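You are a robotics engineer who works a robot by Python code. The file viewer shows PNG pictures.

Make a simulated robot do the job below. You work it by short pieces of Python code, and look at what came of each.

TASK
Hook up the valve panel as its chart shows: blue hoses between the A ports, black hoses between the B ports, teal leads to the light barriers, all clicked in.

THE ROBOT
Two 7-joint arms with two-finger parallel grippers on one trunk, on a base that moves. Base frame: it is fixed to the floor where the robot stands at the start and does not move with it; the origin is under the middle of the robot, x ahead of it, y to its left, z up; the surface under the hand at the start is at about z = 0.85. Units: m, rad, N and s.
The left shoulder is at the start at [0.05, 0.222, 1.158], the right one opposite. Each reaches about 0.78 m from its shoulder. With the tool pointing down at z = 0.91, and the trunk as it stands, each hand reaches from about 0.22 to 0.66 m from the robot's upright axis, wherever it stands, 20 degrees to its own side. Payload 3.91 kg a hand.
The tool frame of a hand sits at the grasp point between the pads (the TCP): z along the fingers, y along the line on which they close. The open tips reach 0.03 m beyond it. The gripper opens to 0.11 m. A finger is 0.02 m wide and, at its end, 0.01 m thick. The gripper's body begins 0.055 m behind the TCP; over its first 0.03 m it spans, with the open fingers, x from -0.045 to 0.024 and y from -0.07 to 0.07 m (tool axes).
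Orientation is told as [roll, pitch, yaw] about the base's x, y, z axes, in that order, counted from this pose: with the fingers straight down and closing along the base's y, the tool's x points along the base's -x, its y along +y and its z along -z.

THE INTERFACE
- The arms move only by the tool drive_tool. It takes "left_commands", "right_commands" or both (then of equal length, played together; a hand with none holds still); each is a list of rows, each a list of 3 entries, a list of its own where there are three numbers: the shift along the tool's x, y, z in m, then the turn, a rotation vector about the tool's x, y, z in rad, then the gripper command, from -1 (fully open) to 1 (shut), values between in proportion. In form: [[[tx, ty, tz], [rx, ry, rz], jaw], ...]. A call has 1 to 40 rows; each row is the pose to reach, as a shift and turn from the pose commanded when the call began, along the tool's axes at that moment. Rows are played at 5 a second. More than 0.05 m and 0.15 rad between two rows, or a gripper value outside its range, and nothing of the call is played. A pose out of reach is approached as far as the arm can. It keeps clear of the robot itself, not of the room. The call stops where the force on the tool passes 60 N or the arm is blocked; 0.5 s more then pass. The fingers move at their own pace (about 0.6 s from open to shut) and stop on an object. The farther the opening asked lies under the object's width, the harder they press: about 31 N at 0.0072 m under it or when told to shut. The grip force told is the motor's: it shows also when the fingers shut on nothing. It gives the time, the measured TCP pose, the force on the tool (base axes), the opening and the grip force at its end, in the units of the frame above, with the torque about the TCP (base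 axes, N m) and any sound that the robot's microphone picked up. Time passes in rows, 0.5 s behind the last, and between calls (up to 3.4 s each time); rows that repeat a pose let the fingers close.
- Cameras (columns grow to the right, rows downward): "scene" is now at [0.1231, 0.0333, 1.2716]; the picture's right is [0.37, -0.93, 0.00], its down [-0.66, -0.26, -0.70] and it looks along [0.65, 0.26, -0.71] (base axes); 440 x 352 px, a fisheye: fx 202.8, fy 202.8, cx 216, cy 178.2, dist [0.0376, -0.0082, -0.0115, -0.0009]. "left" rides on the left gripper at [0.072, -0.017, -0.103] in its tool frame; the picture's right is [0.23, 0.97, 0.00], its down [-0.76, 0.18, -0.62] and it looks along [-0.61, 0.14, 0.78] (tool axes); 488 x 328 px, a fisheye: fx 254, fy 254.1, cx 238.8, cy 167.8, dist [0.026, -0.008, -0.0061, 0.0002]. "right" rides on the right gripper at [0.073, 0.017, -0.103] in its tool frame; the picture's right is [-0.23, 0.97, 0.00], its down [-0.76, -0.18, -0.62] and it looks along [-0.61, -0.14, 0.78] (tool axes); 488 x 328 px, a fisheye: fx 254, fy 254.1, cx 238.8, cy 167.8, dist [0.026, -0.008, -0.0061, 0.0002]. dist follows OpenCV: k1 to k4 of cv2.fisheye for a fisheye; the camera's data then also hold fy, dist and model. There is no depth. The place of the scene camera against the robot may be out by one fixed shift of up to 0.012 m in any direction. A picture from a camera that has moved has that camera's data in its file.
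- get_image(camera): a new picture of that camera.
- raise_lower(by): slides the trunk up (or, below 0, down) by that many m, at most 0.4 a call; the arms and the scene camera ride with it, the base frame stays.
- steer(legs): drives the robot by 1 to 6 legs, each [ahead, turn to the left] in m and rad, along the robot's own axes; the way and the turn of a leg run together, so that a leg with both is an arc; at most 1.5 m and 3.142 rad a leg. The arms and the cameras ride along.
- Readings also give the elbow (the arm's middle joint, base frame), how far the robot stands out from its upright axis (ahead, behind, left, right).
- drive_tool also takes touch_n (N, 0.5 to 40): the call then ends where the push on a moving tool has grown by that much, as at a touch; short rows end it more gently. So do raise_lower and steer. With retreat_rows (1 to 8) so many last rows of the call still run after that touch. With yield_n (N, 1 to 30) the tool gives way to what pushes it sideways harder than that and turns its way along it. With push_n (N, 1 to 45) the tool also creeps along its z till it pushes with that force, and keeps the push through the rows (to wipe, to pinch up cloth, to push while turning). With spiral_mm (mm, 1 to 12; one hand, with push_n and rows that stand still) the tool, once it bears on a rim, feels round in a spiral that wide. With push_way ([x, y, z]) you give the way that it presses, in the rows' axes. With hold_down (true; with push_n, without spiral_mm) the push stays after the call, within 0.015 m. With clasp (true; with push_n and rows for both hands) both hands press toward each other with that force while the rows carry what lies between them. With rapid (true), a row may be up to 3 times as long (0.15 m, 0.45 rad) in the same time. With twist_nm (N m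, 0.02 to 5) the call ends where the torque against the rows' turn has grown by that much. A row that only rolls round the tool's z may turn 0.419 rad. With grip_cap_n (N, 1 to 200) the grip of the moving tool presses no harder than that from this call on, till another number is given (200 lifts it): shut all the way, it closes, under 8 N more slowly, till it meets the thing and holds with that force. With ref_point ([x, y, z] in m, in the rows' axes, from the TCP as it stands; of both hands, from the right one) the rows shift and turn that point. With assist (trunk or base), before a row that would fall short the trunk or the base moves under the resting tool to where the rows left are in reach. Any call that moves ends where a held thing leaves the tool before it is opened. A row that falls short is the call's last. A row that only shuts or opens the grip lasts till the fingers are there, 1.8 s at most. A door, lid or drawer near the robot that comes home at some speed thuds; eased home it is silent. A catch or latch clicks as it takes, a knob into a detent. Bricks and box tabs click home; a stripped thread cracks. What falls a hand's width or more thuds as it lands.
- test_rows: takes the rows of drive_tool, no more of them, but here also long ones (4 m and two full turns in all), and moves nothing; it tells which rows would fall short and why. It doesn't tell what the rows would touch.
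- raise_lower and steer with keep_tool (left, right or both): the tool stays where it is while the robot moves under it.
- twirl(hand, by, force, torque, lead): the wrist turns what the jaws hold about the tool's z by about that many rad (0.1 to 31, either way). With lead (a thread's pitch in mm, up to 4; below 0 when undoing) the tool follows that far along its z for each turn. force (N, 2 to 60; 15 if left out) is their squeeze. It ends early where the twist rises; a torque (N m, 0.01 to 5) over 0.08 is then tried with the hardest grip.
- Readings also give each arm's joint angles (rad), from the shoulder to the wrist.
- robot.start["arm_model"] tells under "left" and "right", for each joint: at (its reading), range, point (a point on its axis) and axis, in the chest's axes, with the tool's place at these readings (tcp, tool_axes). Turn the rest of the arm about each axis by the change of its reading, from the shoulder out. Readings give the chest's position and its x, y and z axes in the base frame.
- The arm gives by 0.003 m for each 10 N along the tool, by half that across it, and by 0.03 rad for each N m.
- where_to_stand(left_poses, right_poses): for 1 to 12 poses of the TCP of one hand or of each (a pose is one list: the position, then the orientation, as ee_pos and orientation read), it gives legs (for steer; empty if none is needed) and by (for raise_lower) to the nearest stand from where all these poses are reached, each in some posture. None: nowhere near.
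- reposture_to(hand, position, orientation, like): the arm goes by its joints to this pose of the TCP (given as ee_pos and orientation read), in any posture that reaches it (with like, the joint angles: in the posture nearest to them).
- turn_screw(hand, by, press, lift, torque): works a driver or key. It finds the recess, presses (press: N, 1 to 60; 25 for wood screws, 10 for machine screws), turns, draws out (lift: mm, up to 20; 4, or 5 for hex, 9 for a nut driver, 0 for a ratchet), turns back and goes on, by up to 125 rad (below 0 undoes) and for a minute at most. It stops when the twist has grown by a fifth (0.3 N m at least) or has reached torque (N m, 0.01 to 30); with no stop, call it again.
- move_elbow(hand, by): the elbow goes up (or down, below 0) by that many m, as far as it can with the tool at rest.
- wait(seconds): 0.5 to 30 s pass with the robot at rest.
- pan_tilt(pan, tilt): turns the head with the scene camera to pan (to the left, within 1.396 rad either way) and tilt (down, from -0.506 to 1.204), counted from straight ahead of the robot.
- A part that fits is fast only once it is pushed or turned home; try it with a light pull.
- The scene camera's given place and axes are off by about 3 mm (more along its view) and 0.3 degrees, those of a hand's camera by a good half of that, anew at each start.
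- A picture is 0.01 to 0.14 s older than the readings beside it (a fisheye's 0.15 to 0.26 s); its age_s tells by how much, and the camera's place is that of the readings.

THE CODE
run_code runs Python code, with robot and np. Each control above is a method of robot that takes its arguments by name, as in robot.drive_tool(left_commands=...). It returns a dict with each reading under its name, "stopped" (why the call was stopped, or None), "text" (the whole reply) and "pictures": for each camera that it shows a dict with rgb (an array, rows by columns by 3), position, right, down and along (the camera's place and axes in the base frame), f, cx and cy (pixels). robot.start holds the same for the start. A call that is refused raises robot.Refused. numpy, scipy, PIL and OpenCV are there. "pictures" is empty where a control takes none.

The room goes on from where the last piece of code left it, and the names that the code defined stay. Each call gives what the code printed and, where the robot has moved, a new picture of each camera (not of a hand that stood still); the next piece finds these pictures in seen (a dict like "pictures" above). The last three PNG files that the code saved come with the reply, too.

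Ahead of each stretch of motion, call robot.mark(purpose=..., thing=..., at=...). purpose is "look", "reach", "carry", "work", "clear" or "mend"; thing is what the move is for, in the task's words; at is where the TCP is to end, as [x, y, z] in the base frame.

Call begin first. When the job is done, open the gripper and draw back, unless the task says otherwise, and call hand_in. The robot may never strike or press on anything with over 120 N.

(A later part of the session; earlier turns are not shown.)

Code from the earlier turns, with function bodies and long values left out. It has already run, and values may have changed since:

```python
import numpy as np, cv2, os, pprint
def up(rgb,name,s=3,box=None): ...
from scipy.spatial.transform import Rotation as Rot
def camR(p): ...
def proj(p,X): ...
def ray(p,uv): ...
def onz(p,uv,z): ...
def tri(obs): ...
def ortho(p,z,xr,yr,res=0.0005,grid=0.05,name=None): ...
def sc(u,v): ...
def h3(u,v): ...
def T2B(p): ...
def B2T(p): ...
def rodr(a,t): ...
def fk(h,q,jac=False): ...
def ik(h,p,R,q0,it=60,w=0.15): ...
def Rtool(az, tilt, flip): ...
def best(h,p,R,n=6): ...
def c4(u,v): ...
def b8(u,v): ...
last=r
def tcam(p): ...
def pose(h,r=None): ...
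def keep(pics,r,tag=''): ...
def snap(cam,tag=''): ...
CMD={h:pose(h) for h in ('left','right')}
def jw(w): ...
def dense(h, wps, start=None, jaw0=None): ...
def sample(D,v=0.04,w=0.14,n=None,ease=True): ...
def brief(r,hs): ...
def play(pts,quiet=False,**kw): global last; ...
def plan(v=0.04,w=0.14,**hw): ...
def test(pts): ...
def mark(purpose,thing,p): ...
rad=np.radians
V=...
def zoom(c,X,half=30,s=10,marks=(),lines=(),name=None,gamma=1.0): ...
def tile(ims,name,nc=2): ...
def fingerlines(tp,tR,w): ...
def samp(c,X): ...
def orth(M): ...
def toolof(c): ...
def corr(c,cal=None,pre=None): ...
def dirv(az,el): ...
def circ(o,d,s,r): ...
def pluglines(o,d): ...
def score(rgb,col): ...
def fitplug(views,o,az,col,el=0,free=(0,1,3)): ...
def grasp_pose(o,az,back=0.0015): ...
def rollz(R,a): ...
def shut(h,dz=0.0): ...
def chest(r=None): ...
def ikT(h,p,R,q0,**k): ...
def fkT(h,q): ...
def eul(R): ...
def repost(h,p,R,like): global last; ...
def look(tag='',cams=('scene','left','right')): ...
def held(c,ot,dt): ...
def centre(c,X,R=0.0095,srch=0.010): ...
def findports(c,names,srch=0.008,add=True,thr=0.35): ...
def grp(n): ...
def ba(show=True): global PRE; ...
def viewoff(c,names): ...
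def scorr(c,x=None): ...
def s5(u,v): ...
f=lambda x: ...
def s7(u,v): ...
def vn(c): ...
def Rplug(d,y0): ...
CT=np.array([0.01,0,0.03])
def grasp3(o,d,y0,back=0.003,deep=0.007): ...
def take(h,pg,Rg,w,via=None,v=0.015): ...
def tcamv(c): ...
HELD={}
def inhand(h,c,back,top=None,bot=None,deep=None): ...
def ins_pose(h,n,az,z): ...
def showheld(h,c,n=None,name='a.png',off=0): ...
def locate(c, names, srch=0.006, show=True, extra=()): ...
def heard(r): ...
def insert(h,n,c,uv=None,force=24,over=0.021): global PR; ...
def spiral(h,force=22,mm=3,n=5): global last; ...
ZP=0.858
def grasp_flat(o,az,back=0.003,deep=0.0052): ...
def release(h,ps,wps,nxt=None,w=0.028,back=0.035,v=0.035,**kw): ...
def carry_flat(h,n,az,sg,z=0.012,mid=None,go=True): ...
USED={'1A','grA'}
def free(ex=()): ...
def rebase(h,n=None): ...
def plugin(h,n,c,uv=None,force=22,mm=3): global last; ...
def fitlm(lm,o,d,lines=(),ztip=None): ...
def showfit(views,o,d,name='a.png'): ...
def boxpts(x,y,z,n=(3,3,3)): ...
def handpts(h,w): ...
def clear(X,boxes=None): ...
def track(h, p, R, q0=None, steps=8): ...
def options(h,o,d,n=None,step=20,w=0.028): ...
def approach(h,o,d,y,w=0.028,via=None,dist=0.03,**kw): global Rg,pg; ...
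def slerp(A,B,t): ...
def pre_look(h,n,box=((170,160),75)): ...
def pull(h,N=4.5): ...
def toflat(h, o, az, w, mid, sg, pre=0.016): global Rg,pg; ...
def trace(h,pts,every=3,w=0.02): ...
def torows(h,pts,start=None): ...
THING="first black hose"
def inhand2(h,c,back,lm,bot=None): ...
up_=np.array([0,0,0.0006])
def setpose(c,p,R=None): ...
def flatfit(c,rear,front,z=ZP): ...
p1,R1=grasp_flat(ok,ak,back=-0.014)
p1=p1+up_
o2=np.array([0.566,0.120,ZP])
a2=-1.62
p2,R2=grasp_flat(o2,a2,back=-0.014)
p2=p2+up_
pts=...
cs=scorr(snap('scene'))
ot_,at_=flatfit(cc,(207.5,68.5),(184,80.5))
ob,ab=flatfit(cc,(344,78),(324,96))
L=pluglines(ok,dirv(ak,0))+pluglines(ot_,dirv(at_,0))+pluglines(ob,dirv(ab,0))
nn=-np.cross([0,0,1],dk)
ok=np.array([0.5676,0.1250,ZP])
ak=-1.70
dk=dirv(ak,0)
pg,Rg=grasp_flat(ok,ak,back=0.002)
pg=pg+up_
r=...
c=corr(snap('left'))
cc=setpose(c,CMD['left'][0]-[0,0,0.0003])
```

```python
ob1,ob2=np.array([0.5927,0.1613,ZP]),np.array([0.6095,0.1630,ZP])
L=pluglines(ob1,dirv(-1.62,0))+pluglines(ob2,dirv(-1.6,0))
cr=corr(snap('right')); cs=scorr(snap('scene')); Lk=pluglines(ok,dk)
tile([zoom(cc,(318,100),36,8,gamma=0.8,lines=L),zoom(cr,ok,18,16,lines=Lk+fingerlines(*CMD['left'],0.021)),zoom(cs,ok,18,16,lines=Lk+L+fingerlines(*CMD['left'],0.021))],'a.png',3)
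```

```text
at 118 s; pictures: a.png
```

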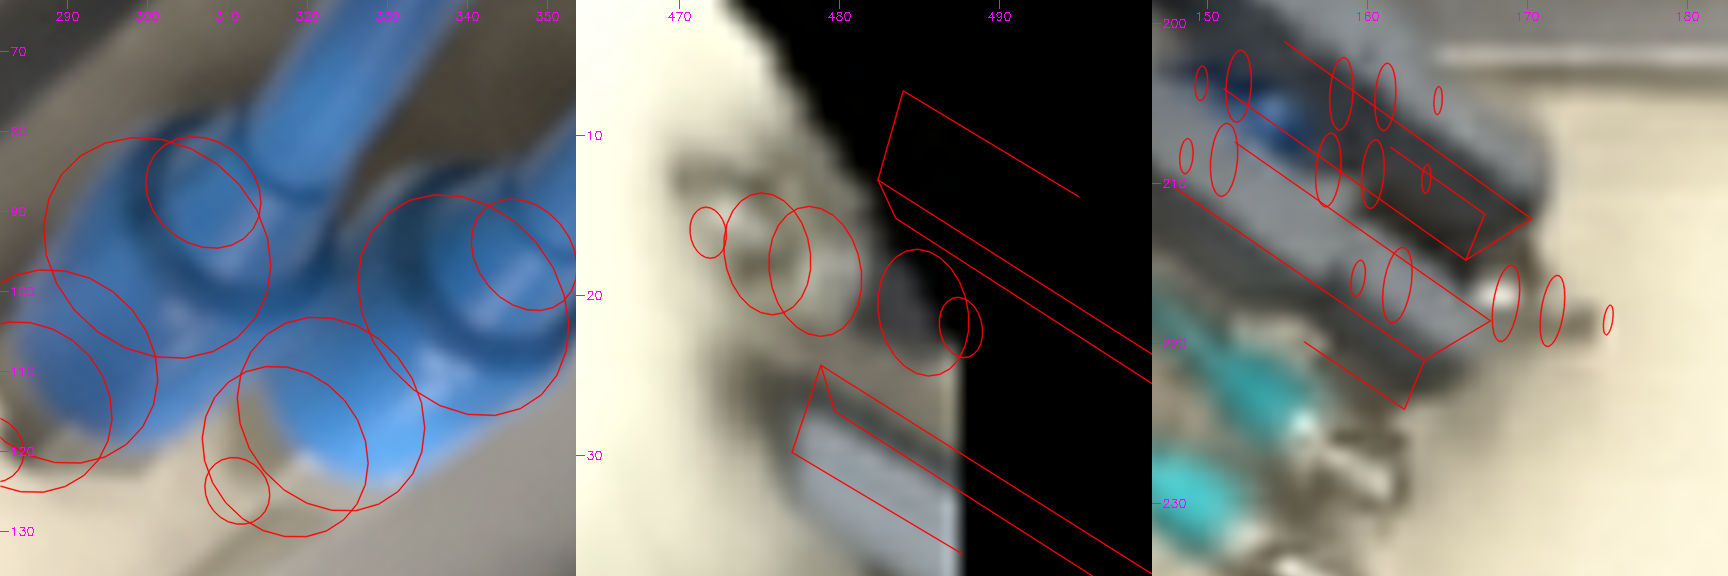

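```python
pg=pg-0.0035*dk-[0,0,0.0009]
r=play({'left':[(pg,Rg,jw(0.02)),(pg,Rg,jw(0.02)),(pg,Rg,1),(pg,Rg,1),(pg,Rg,1)]}); assert 0.011<r['left_width']<0.014
c=corr(snap('left','held')); inhand('left',c,0.002,deep=0.005); showheld('left',c)
pi_,Ri=ins_pose('left','grB',rad(-15),0.012); rv=Rot.from_matrix(Rg.T@Ri).as_rotvec(); print(rv,np.linalg.norm(rv))
Rk=lambda t:Rg@Rot.from_rotvec(rv*t).as_matrix()
mark("carry",THING+" to GRIPPER B",pi_)
pts=plan(v=0.025,w=0.12,left=[(pg+[0,-0.012,0.035],Rk(0.05),1),(np.array([0.555,0.10,0.965]),Rk(0.4),1),(np.array([0.555,0.11,1.01]),Rk(0.75),1)]); t=test(pts); assert 'every row' in t['text']
r=play(pts); cs=scorr(snap('scene')); zoom(cs,(140,185),70,6,name='b.png');
```

```text
left p [0.5701 0.1442 0.8789] dp [-0.  -0.2 -1.9] dR [0.003 0.006 0.003] F [-0.   0.2  1.2] w 0.0124 g 31.4 q [ 0.97  0.93 -1.19  1.59  1.97 -1.15 -1.27]
t 119.1 chest [ 0.1262 -0.0172  1.1559] stopped None ["left joints allow a turn about the tool's z of: [1.745, -4.712]"]
deep 0.0050 tilt 0.000 extent [101.572  131.6068]
[0.     1.1436 1.8473] 2.172567934342979
16 rows: every row is in reach
left p [0.5571 0.1095 1.0096] dp [ 2.1 -0.5 -0.4] dR [0.003 0.009 0.   ] F [-0.2  0.5 -1.7] w 0.0124 g 30.8 q [ 1.43  0.87 -1.33  2.21  1.17 -1.43 -1.62]
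t 122.8 chest [ 0.1262 -0.0172  1.1564] stopped None ["left joints allow a turn about the tool's z of: [1.396, -4.887]"]
at 123 s; pictures: scene, left, a.png, b.png
```

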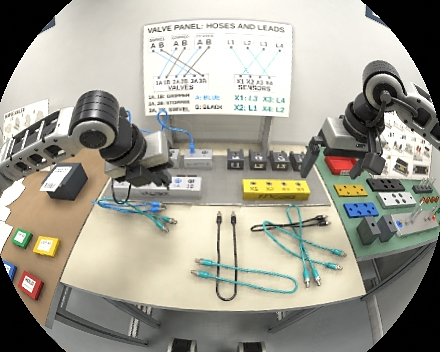

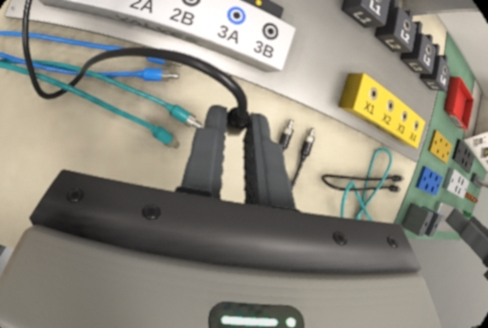

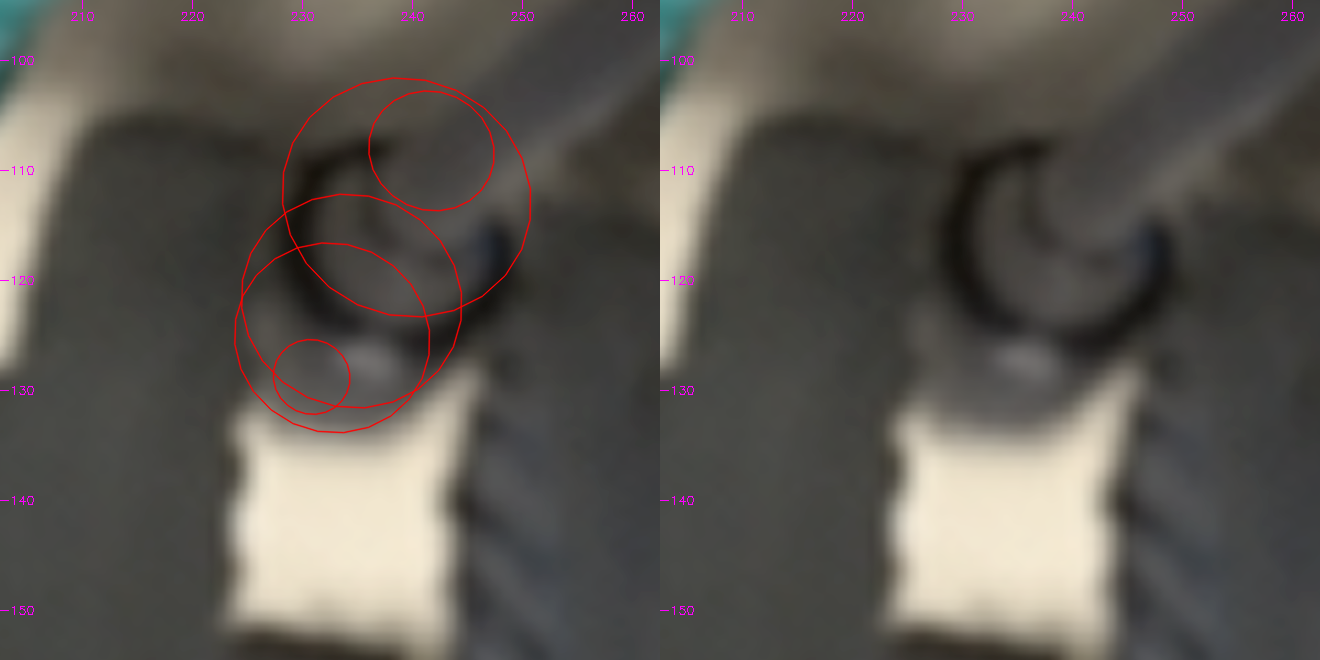

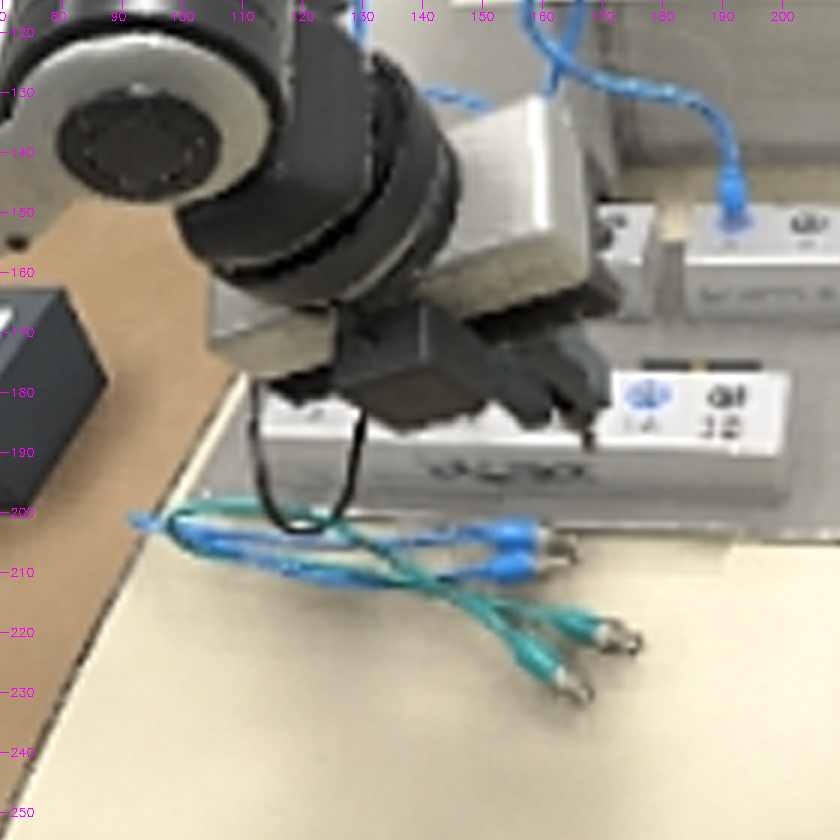

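```python
inhand('left',c,0.003,106.0,134.5)
pi_,Ri=ins_pose('left','grB',rad(-10),0.014); p,R=CMD['left']
pts=plan(v=0.03,left=[(np.array([0.595,0.16,1.10]),slerp(R,Ri,0.7),1),(np.array([0.70,0.185,1.12]),Ri,1),(pi_+[0.004,0.015,0.115],Ri,1),(pi_+[0.002,0,0.05],Ri,1),(pi_,Ri,1)]); t=test(pts); assert 'every row' in t['text']
mark("carry",THING+" to GRIPPER B",pi_); r=play(pts); c=pre_look('left','grB'); zoom(scorr(V['scene']),(150,145),60,7,name='b.png');
```

```text
deep 0.0071 tilt 0.039 extent [105.943  134.5611]
17 rows: every row is in reach
left p [0.7786 0.1521 0.9587] dp [ 0.1 -0.7 -2.4] dR [0.002 0.003 0.002] F [-1.1  0.1  1.1] w 0.0124 g 30.8 q [ 1.37  0.62 -1.43  1.38  0.93 -0.97 -2.4 ]
t 126.7 chest [ 0.126  -0.0179  1.15  ] stopped None ["left joints allow a turn about the tool's z of: [0.698, -6.283]"]
located by ['swA', 'stB', 'X1', 'X2', 'X3', 'L1', 'L2'] shift [ 1.9 -0.3  0.8 -1.1 -0.3 -0.1] res [ 0.  -0.   0.  -0.2 -0.   0.1  0.   0.  -0.   0.  -0.   0.2  0.  -0.2]
at 127 s; pictures: scene, left, a.png, b.png
```

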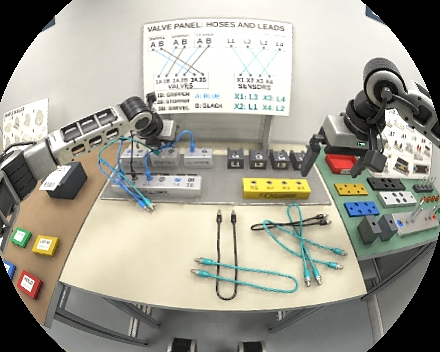

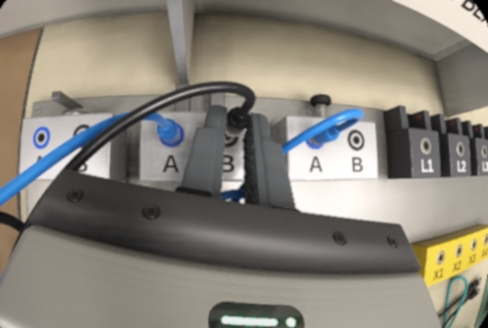

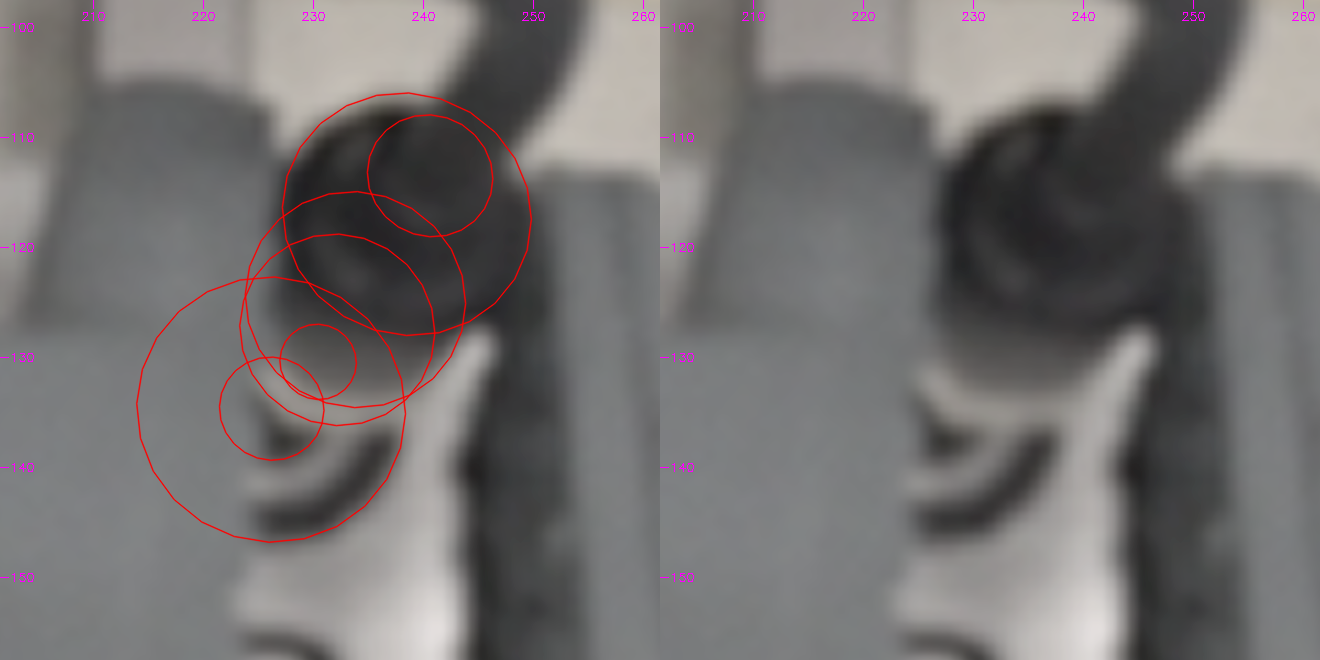

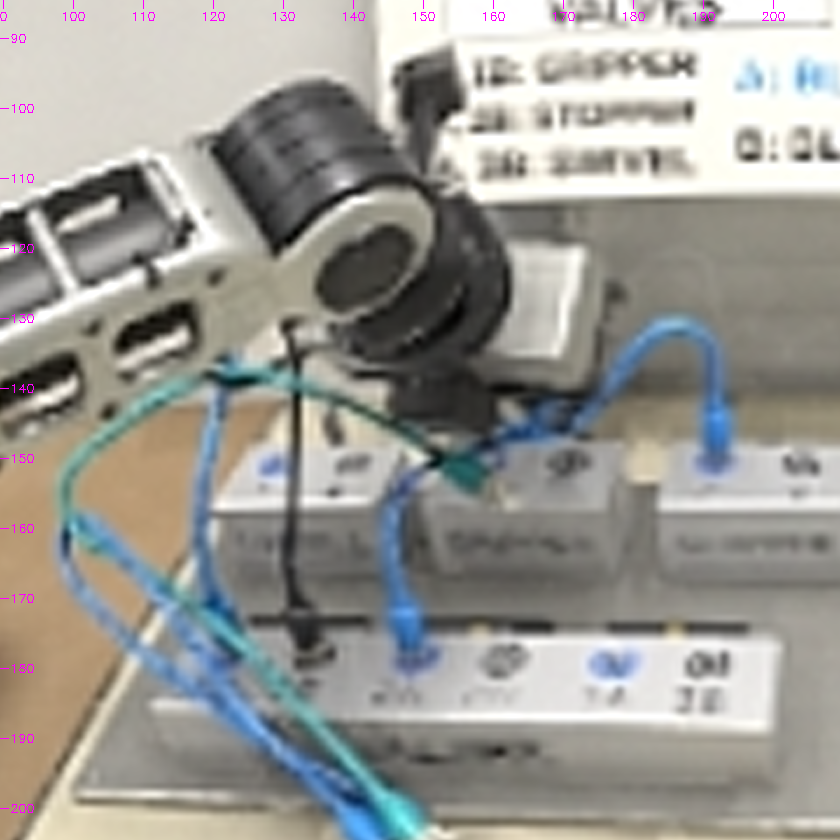

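```python
def spiral(h,force=22,mm=3,n=5):
    global last
    p,R=CMD[h]; way=list(map(float,R.T@[0,0,-1.])); ot,dt=HELD[h]
    r=robot.drive_tool(**{h+'_commands':[[[0,0,0],[0,0,0],1.0]]*n},push_n=force,spiral_mm=mm,push_way=way,ref_point=list(map(float,ot+0.02*dt))); last=r; brief(r,[h]); return r
inhand('left',c,0.003,106.5,133.7)
r,c2=plugin('left','grB',c)
if heard(r): Fz,ps=pull('left')
zoom(scorr(snap('scene')),(140,165),70,6,name='b.png');
```

```text
deep 0.0071 tilt 0.084 extent [106.3831 133.826 ]
correction [ -2.    1.5 -12.5] turn [0.007 0.041 0.   ]
left p [0.778  0.1526 0.9359] dp [ -1.2   0.2 -14.1] dR [-0.007 -0.022 -0.001] F [-1.1  0.6  0.7] w 0.0124 g 31.0 q [ 1.34  0.61 -1.43  1.35  0.92 -0.94 -2.41]
t 131.4 chest [ 0.1254 -0.018   1.1496] stopped stopped in row 5 (left hand): it sank and bears again, or is held from two sides; the commanded pose is now the measured one ["left joints allow a turn about the tool's z of: [0.698, -6.283]", 'the left tool went since the first touch: [-0.0012, -0.0002, -0.0084]', 'heard: snap', 'stopped in row 5 (left hand): it sank and bears again, or is held from two sides; the commanded pose is now the measured one']
tip rel. port [ 0.8 -0.  -9.9]
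pull [-1.7 -0.7 -4.8] []
at 133 s; pictures: scene, left, b.png
```

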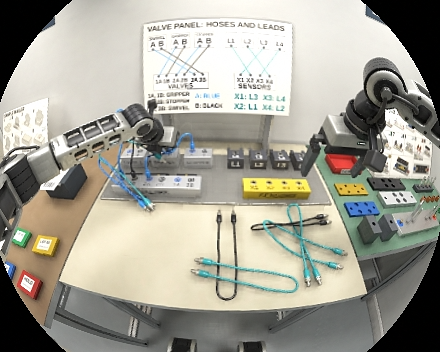

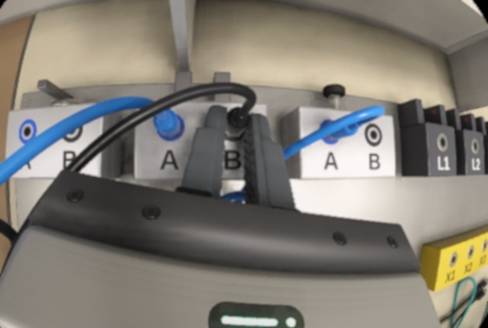

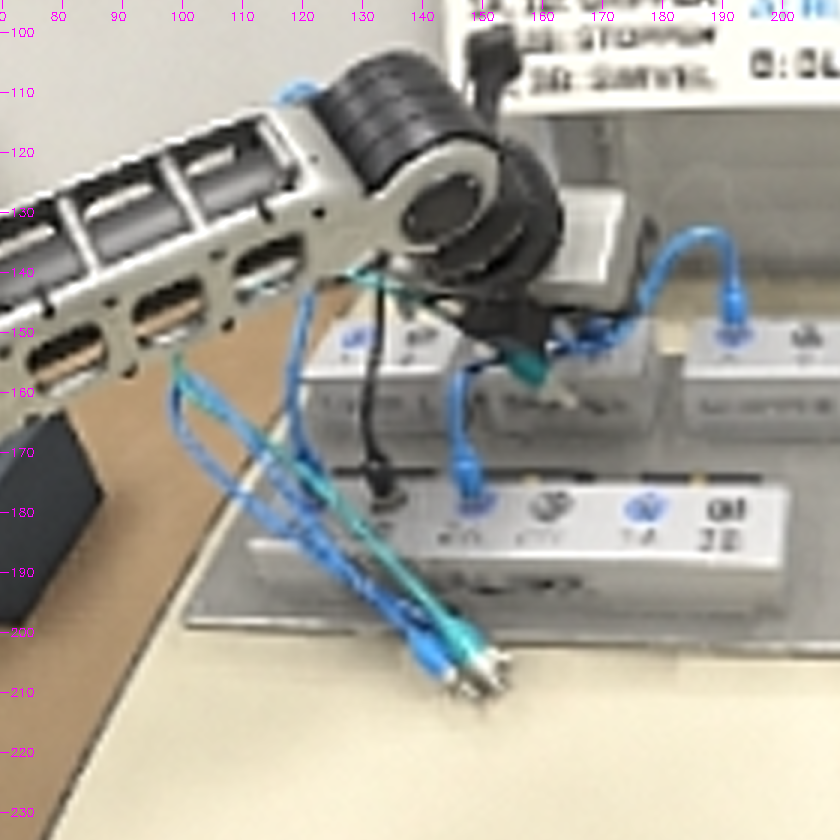

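```python
USED.add('grB'); R=CMD['left'][1]
wps=[(ps-0.09*R[:,2]+[0,0,0.015],R,jw(0.021)),(np.array([0.65,0.17,1.11]),R,jw(0.03)),(np.array([0.545,0.15,1.085]),Rtool(rad(-5),rad(45),1),jw(0.06))]
t=test(plan(left=wps)); assert 'every row' in t['text']
r=release('left',ps,wps,("teal lead hanging in the black loop",wps[-1][0]),w=0.021,v=0.025)
C=look('after grB',('left','scene')); c=locate(C['left'],free()); cs=scorr(C['scene'])
up(c['rgb'],'a.png',3); zoom(cs,(140,165),70,7,name='b.png');
```

```text
10 rows: every row is in reach
released, F [0.9 0.3 0.4] []
left p [0.5452 0.151  1.0842] dp [ 0.2  1.  -0.8] dR [0.005 0.004 0.001] F [ 0.   0.1 -0.2] w 0.0602 g 0.0 q [ 1.58  0.99 -1.28  2.41  1.04 -1.58 -1.85]
t 138.3 chest [ 0.1261 -0.0172  1.1516] stopped None ["left joints allow a turn about the tool's z of: [1.222, -5.061]"]
located by ['2B', '3A', '3B', 'stB', 'X1', 'X2', 'X3', 'X4', 'L1', 'L2'] shift [-1.3  0.9 -0.4  0.6  0.7  1.1] res [-0.3  0.1 -0.1  0.1 -0.   0.1  0.5  0.   0.  -0.   0.  -0.1 -0.1 -0.1 -0.  -0.1  0.  -0.   0.   0. ]
at 138 s; pictures: scene, left, a.png, b.png
```

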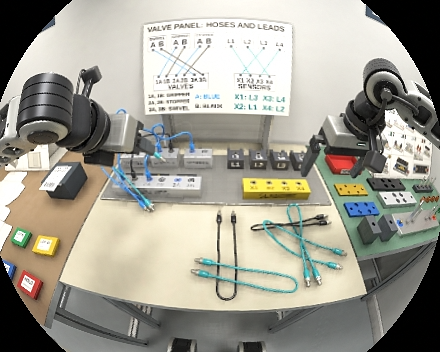

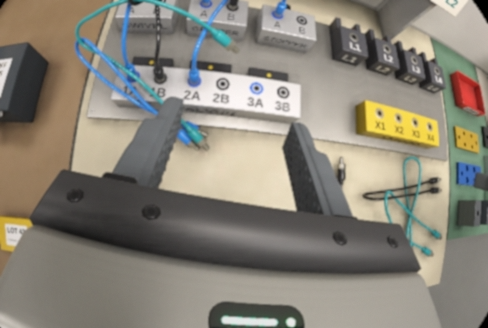

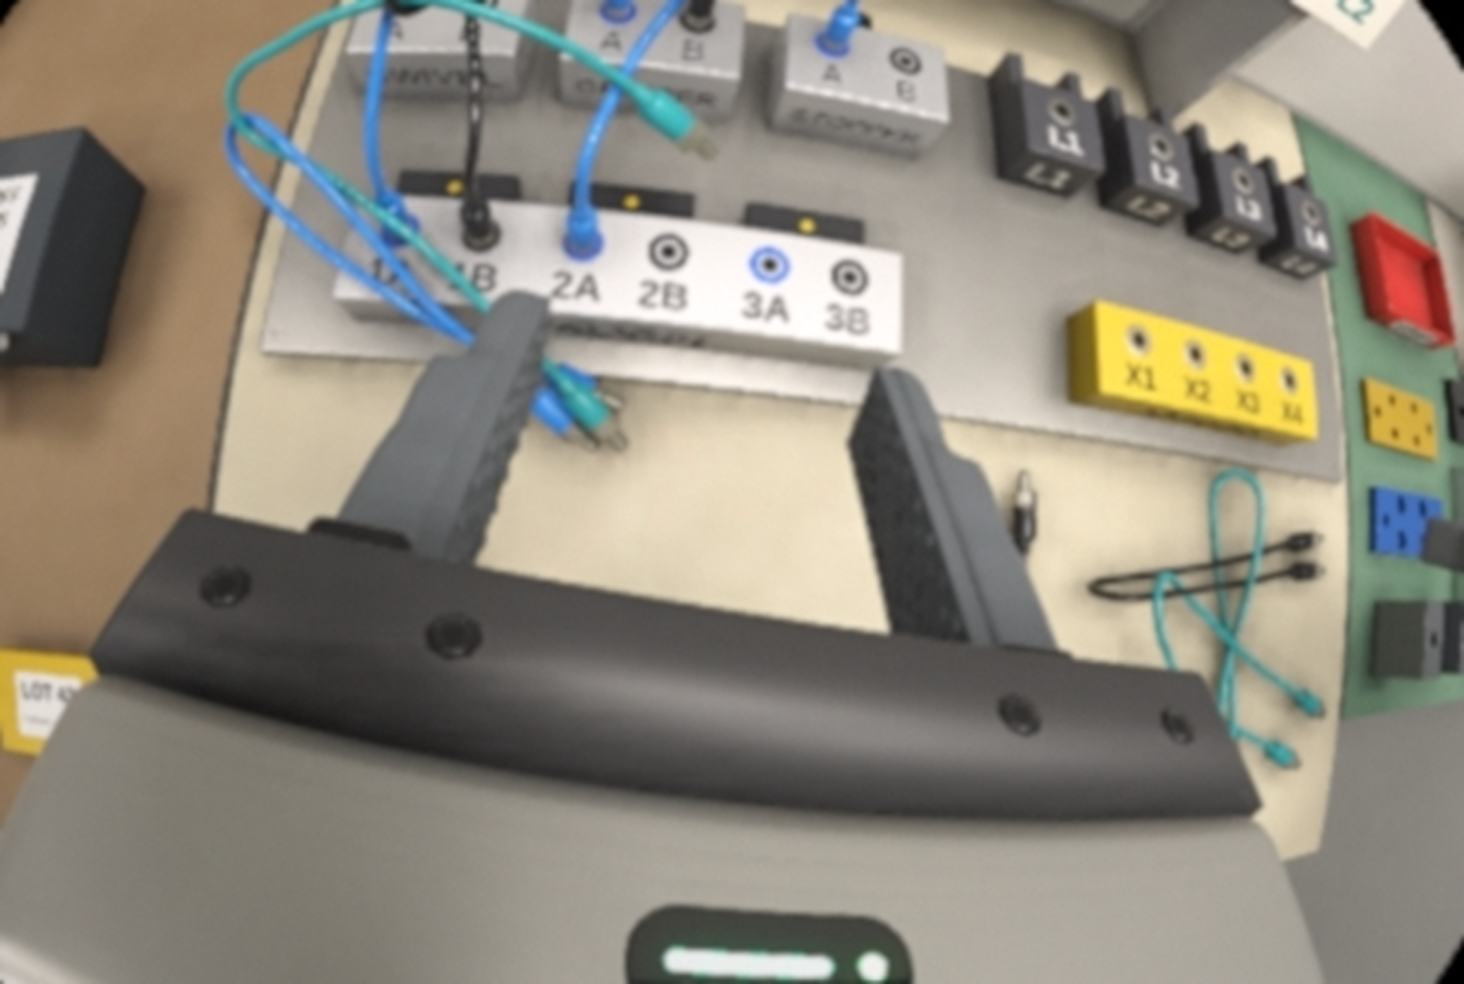

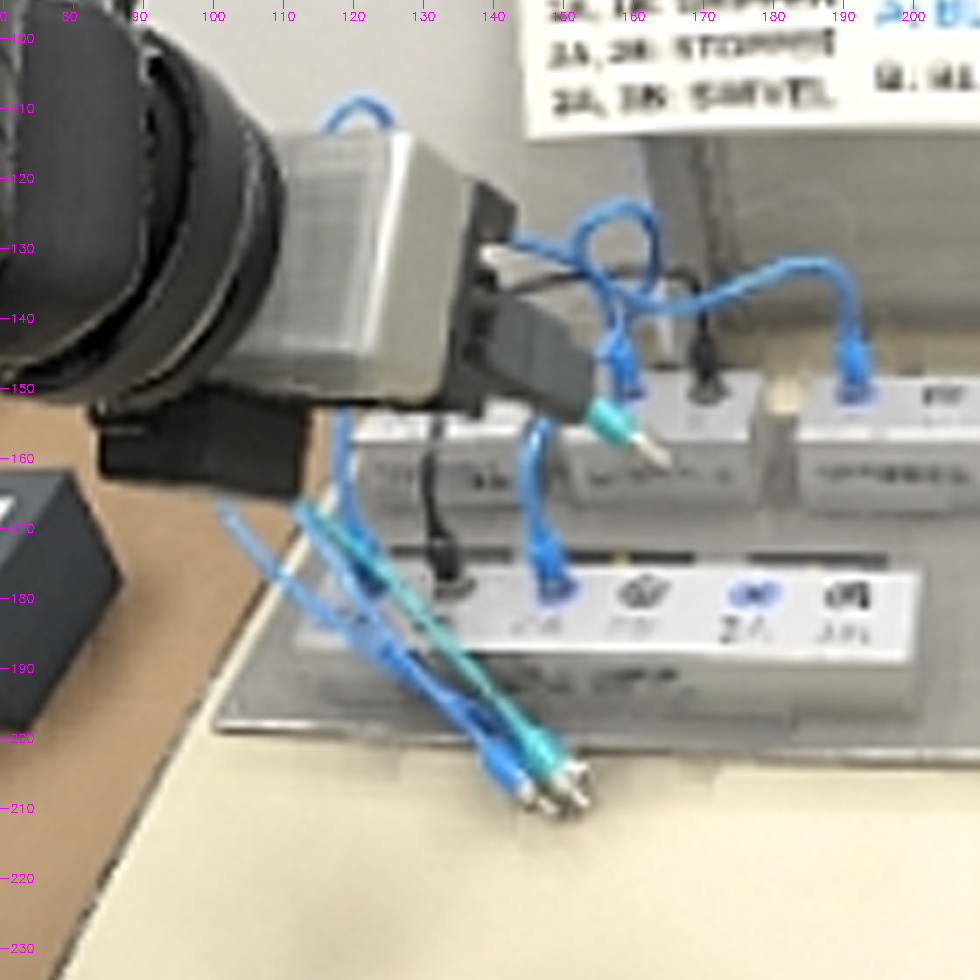

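```python
def curve3(ca,pa,cb,pb):
    pb=np.array(pb,float); s_=np.r_[0,np.cumsum(np.linalg.norm(np.diff(pb,axis=0),axis=1))]; t=np.linspace(0,s_[-1],300); B=np.c_[np.interp(t,s_,pb[:,0]),np.interp(t,s_,pb[:,1])]
    rb=ray(cb,B); out=[]
    for uv in pa:
        n=np.cross(ray(ca,np.array(uv,float)),cb['position']-ca['position']); n/=np.linalg.norm(n); e=np.abs(rb@n); i=np.argmin(e)
        X,_=tri([(ca,np.array(uv,float)),(cb,B[i])]); out.append(X); print(X.round(3),'err px %.1f'%(e[i]*200),'at',i)
    return np.array(out)
z7=lambda L,o=(70,95):[np.array([o[0]+(u+.5)/7-.5,o[1]+(v+.5)/7-.5]) for u,v in L]
l3=lambda L:[h3(u,v) for u,v in L]
print('blue near'); Bn=curve3(c,l3([(250,185),(300,230),(360,280),(430,322),(550,415),(590,440)]),cs,z7([(222,510),(260,560),(310,610),(370,648),(430,695),(470,735),(500,775),(550,805)]))
print('blue far'); Bf=curve3(c,l3([(300,165),(350,220),(400,280),(450,325),(585,385),(622,405)]),cs,z7([(300,515),(340,580),(380,635),(450,690),(500,730),(540,760),(585,775)]))
print('teal low'); Tl=curve3(c,l3([(290,160),(370,205),(440,265),(490,305),(582,398),(620,440)]),cs,z7([(305,510),(370,565),(450,650),(520,725),(545,752),(587,800)]))
print('teal upper plug',tri([(c,h3(668,116)),(cs,z7([(610,420)])[0])]),tri([(c,h3(711,155)),(cs,z7([(665,461)])[0])]))
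tile([zoom(c,(88,48),36,9),zoom(c,(190,133),24,13),zoom(cs,(146,203),16,20)],'a.png',3)
```

```text
blue near
[0.669 0.333 0.932] err px 0.0 at 5
[0.656 0.312 0.915] err px 0.0 at 50
[0.638 0.282 0.906] err px 0.0 at 97
[0.623 0.249 0.898] err px 0.0 at 148
[0.595 0.195 0.861] err px 0.0 at 267
[0.585 0.176 0.859] err px 0.0 at 299
blue far
[0.691 0.317 0.914] err px 2.6 at 0
[0.651 0.28  0.938] err px 0.0 at 17
[0.633 0.259 0.921] err px 0.0 at 74
[0.62  0.238 0.906] err px 0.0 at 127
[0.614 0.181 0.848] err px 0.0 at 281
[0.602 0.164 0.86 ] err px 1.3 at 299
teal low
[0.695 0.321 0.913] err px 4.5 at 0
[0.664 0.278 0.925] err px 0.0 at 32
[0.643 0.245 0.914] err px 0.0 at 92
[0.635 0.225 0.892] err px 0.0 at 149
[0.601 0.181 0.877] err px 0.0 at 244
[0.585 0.162 0.871] err px 0.0 at 287
teal upper plug (array([0.6955, 0.1594, 0.9604]), [array([ 0.1, -0.1]), array([-0.,  0.])]) (array([0.6921, 0.1395, 0.9426]), [array([ 0.5, -0.4]), array([-0.2,  0.2])])
at 138 s; pictures: a.png
```

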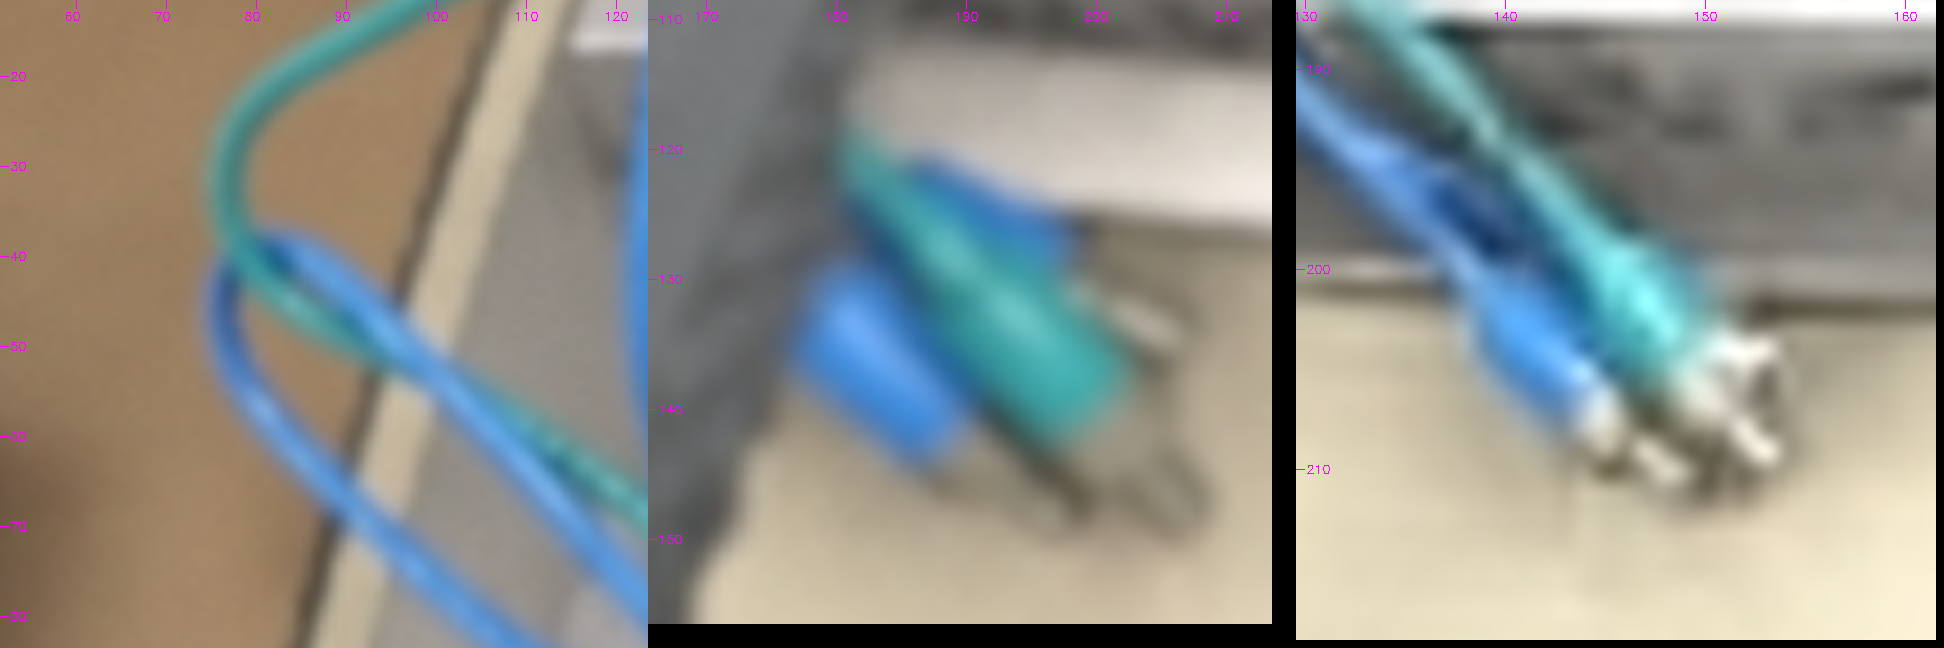

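```python
print(onz(c,np.array([77.,30]),0.965)); c_a=c
pe=np.array([0.585,0.335,1.025]); Re=Rtool(0,rad(55),1)
mark("mend","teal lead caught in the black loop",pe)
pts=plan(v=0.035,left=[(np.array([0.555,0.27,1.07]),slerp(CMD['left'][1],Re,0.6),jw(0.04)),(pe,Re,jw(0.028))]); t=test(pts); assert 'every row' in t['text']
r=play(pts); C=look('teal bend',('left','scene')); c=locate(C['left'],free()); cs=scorr(C['scene'])
up(c['rgb'][:200,120:420],'a.png',4); zoom(cs,(140,160),65,7,name='b.png');
```

```text
[0.696  0.3369 0.965 ]
8 rows: every row is in reach
left p [0.5863 0.3366 1.0233] dp [ 1.3  1.6 -1.7] dR [ 0.003  0.005 -0.002] F [ 1.   0.5 -1.3] w 0.0284 g 0.1 q [ 1.3   1.59 -1.37  2.26  0.76 -0.85 -2.13]
t 140.4 chest [ 0.1261 -0.0172  1.1516] stopped None ["left joints allow a turn about the tool's z of: [0.873, -5.061]"]
located by ['2B', '3A', '3B', 'swA', 'stB', 'X1'] shift [ 0.1 -0.1  0.3  0.3 -0.8  0.3] res [-0.   0.1 -0.  -0.1  0.1  0.1 -0.  -0.1  0.2  0.1 -0.2 -0.2]
at 140 s; pictures: scene, left, a.png, b.png
```

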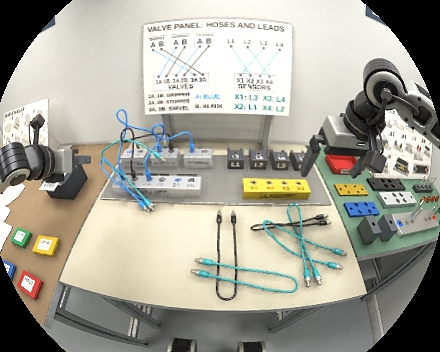

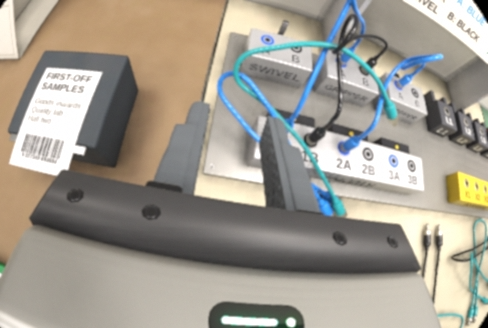

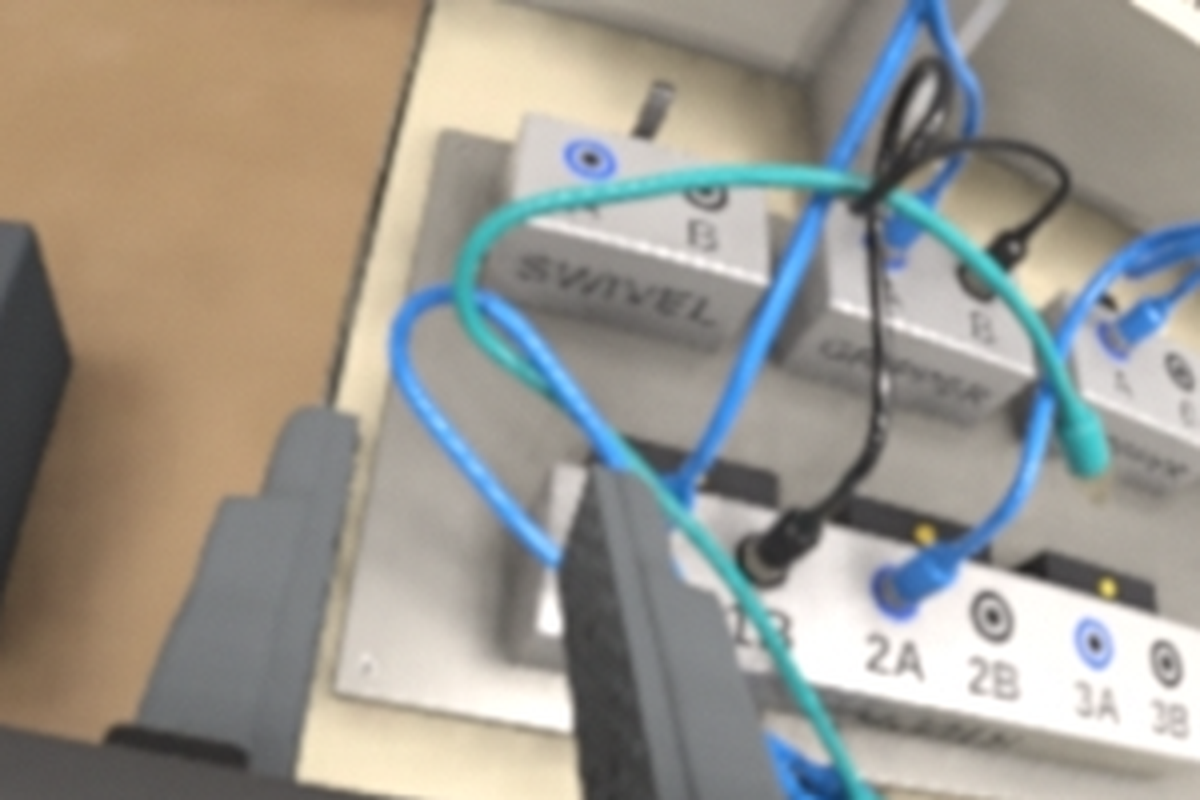

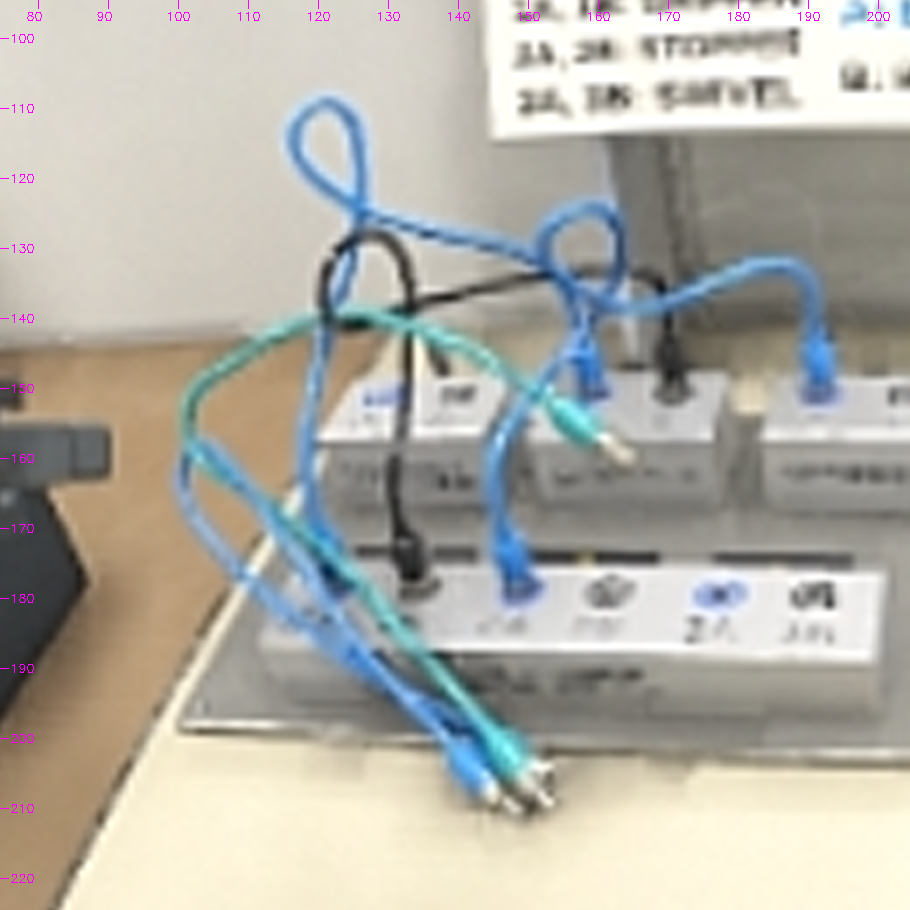

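```python
l4=lambda L:[np.array([120+(u+.5)/4-.5,(v+.5)/4-.5]) for u,v in L]
zo=(75,95)
sc_t=z7([(240,495),(205,470),(188,440),(188,410),(205,380),(250,348),(300,325),(345,315),(410,328),(480,360),(545,400),(578,425),(630,460)],zo)
print('teal'); Tb=curve3(c,l4([(510,362),(472,325),(466,280),(480,238),(520,208),(600,192),(700,180),(800,177),(865,188),(950,237),(1030,320)]),cs,sc_t)
print('check with the other hand view'); curve3(c_a,l3([(240,125),(232,95),(250,65),(300,32),(360,7)]),c,l4([(510,362),(472,325),(466,280),(480,238),(520,208),(600,192),(700,180),(800,177),(865,188)]))
print('blue bend'); curve3(c,l4([(480,470),(420,400),(400,350),(420,305),(470,293),(520,330)]),cs,z7([(310,645),(240,580),(195,520),(181,480),(195,443),(225,468),(265,515)],zo));
```

```text
teal
[0.683 0.322 0.94 ] err px 0.0 at 11
[0.688 0.332 0.944] err px 0.0 at 23
[0.691 0.337 0.957] err px 0.1 at 38
[0.696 0.336 0.966] err px 0.1 at 50
[0.7   0.329 0.975] err px 0.1 at 63
[0.701 0.314 0.985] err px 0.1 at 78
[0.704 0.295 0.994] err px 0.0 at 99
[0.708 0.274 1.   ] err px 0.0 at 122
[0.742 0.241 0.974] err px 0.0 at 179
[0.692 0.246 1.012] err px 0.0 at 141
[0.705 0.203 0.986] err px 0.0 at 205
check with the other hand view
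[0.686 0.335 0.954] err px 0.1 at 40
[0.694 0.336 0.965] err px 0.1 at 73
[0.702 0.327 0.974] err px 0.0 at 112
[0.703 0.299 0.992] err px 0.0 at 196
[0.701 0.27  1.007] err px 0.0 at 280
blue bend
[0.663 0.322 0.919] err px 0.0 at 113
[0.679 0.34  0.92 ] err px 0.0 at 141
[0.688 0.348 0.926] err px 0.0 at 164
[0.728 0.345 0.893] err px 0.0 at 283
[0.69  0.335 0.953] err px 0.0 at 211
[0.683 0.322 0.953] err px 0.0 at 231
at 140 s; pictures: none, as the robot has not moved
```

```python
CMD['left']=(c['tp'],CMD['left'][1])
G=np.array([0.699,0.331,0.973]); tt=np.array([0.25,-0.5,0.83]); zz=np.array([0.9,0,-0.436]); yy=np.cross(zz,tt); yy/=np.linalg.norm(yy); Rg=np.c_[np.cross(yy,zz),yy,zz]; Rg=orth(Rg); pg=G-0.021*zz
mark("mend","teal lead caught in the black loop",pg)
t=test(plan(left=[(pg-0.035*zz,Rg,0.6),(pg,Rg,0.6),(np.array([0.665,0.40,1.07]),Rg,1),(np.array([0.62,0.42,1.19]),Rg,1)])); assert 'every row' in t['text']
r=take('left',pg,Rg,0.021,via=pg-0.035*zz,v=0.018)
c=corr(snap('left')); tile([zoom(c,(238,115),50,6),zoom(scorr(snap('scene')),(110,150),30,10)],'a.png')
```

```text
13 rows: left hand would fall short: row 10, 11, 12, 13 (row 10: joint 7 at its end (1 is at the shoulder); short by 0.018 m and 0.0 rad; another posture of the arm reaches the last pose; with assist the robot looks for a place from which the rows are in reach)
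Traceback (most recent call last):
  File "code72", line 5, in <module>
    t=test(plan(left=[(pg-0.035*zz,Rg,0.6),(pg,Rg,0.6),(np.array([0.665,0.40,1.07]),Rg,1),(np.array([0.62,0.42,1.19]),Rg,1)])); assert 'every row' in t['text']
                                                                                                                                       ^^^^^^^^^^^^^^^^^^^^^^^^
AssertionError
at 140 s; pictures: scene
```

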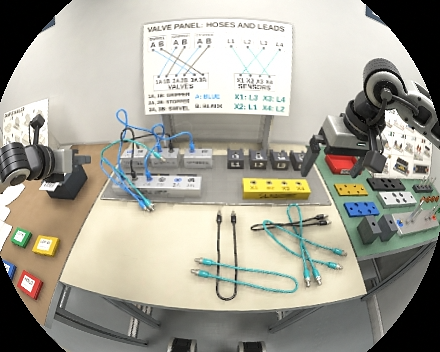

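```python
R2=Rot.from_euler('z',0.2).as_matrix()@rollz(Rg,-0.25); R3=Rot.from_euler('z',0.4).as_matrix()@rollz(Rg,-0.35)
lift=[(np.array([0.665,0.385,1.07]),R2,1),(np.array([0.62,0.40,1.19]),R3,1)]
pts=plan(left=[(pg-0.035*zz,Rg,0.6),(pg,Rg,0.6)]+lift); trace('left',pts['left'],2); t=test(pts); assert 'every row' in t['text']
r=take('left',pg,Rg,0.021,via=pg-0.035*zz,v=0.018)
c=corr(snap('left')); tile([zoom(c,(238,115),50,6),zoom(scorr(snap('scene')),(110,150),30,10)],'a.png')
```

```text
1 [0.589 0.334 1.024] [ 1.29  1.59 -1.38  2.27  0.7  -0.83 -2.16] 0.000 elbow [0.2  0.5  1.15]
3 [0.616 0.332 1.012] [ 1.25  1.51 -1.41  2.2   0.5  -0.78 -2.29] 0.000 elbow [0.22 0.5  1.14]
5 [0.666 0.331 0.989] [ 1.21  1.36 -1.45  2.    0.34 -0.69 -2.39] 0.000 elbow [0.26 0.49 1.13]
7 [0.675 0.357 1.017] [ 1.26  1.36 -1.4   1.97  0.43 -0.78 -2.3 ] 0.000 elbow [0.26 0.49 1.13]
9 [0.661 0.388 1.085] [ 1.38  1.42 -1.31  2.01  0.64 -0.96 -2.3 ] 0.000 elbow [0.25 0.49 1.14]
11 [0.635 0.399 1.155] [ 1.52  1.42 -1.21  2.06  0.77 -1.22 -2.3 ] 0.000 elbow [0.24 0.5  1.16]
13 [0.62 0.4  1.19] [ 1.59  1.4  -1.15  2.07  0.82 -1.37 -2.3 ] 0.000 elbow [0.25 0.49 1.16]
13 rows: every row is in reach
left p [0.6794 0.3326 0.9826] dp [-0.7  1.6  0.4] dR [ 0.005  0.002 -0.003] F [-0.8 -0.1 -0.7] w 0.0041 g 31.2 q [ 1.29  1.32 -1.54  1.95  0.33 -0.66 -2.38]
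t 143.5 chest [ 0.1263 -0.0173  1.1506] stopped None ["left joints allow a turn about the tool's z of: [0.698, -6.283]"]
at 144 s; pictures: scene, left, a.png
```

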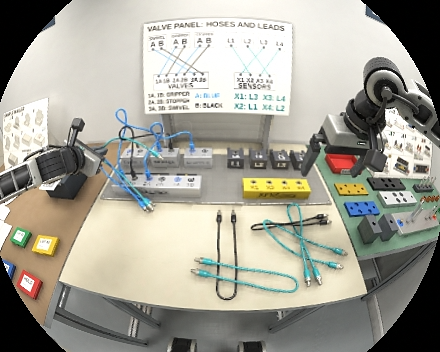

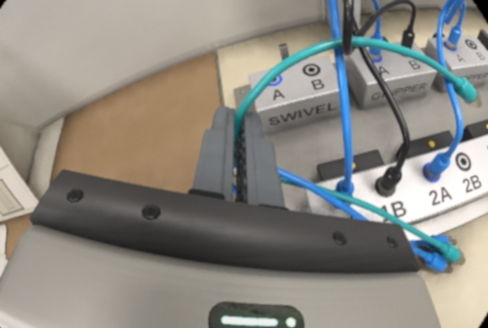

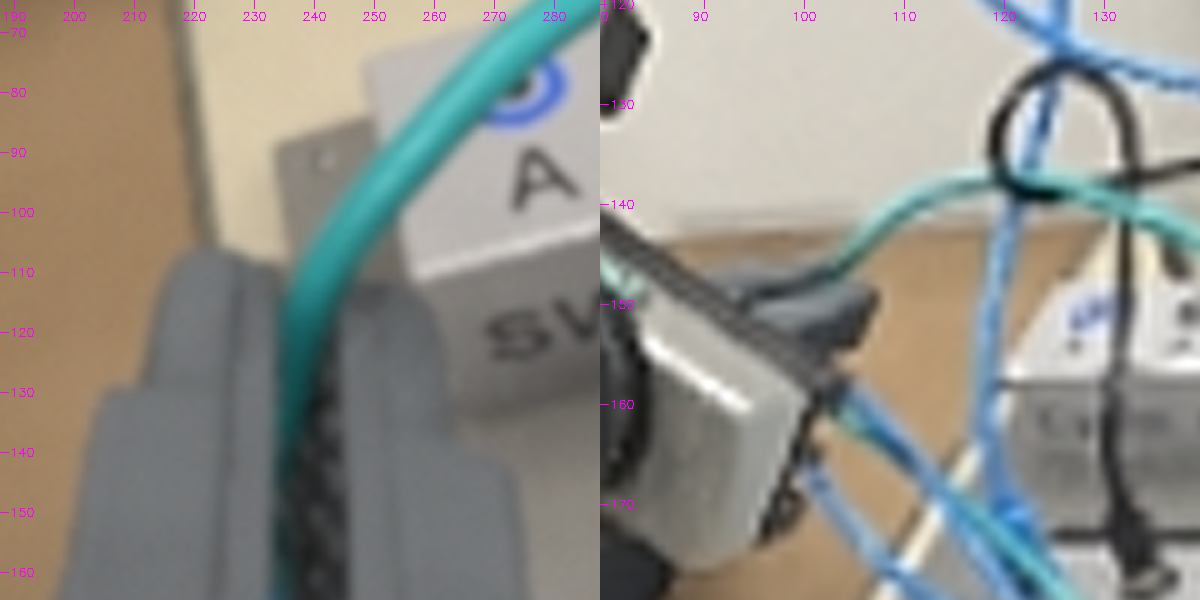

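```python
mark("mend","teal lead caught in the black loop",lift[-1][0])
r=play(plan(v=0.02,left=[(np.array([0.67,0.39,1.05]),R2,1),(np.array([0.65,0.41,1.12]),slerp(R2,R3,0.5),1)]),touch_n=6)
zoom(scorr(snap('scene')),(115,150),70,6,name='a.png');
```

```text
left p [0.6518 0.4093 1.1214] dp [ 1.8 -0.7  1.4] dR [ 0.003  0.    -0.001] F [ 0.1 -0.3 -0.8] w 0.0041 g 31.1 q [ 1.49  1.45 -1.3   2.    0.73 -1.06 -2.32]
t 150.6 chest [ 0.1261 -0.0172  1.1506] stopped None ["left joints allow a turn about the tool's z of: [0.698, -5.411]"]
at 151 s; pictures: scene, left, a.png
```

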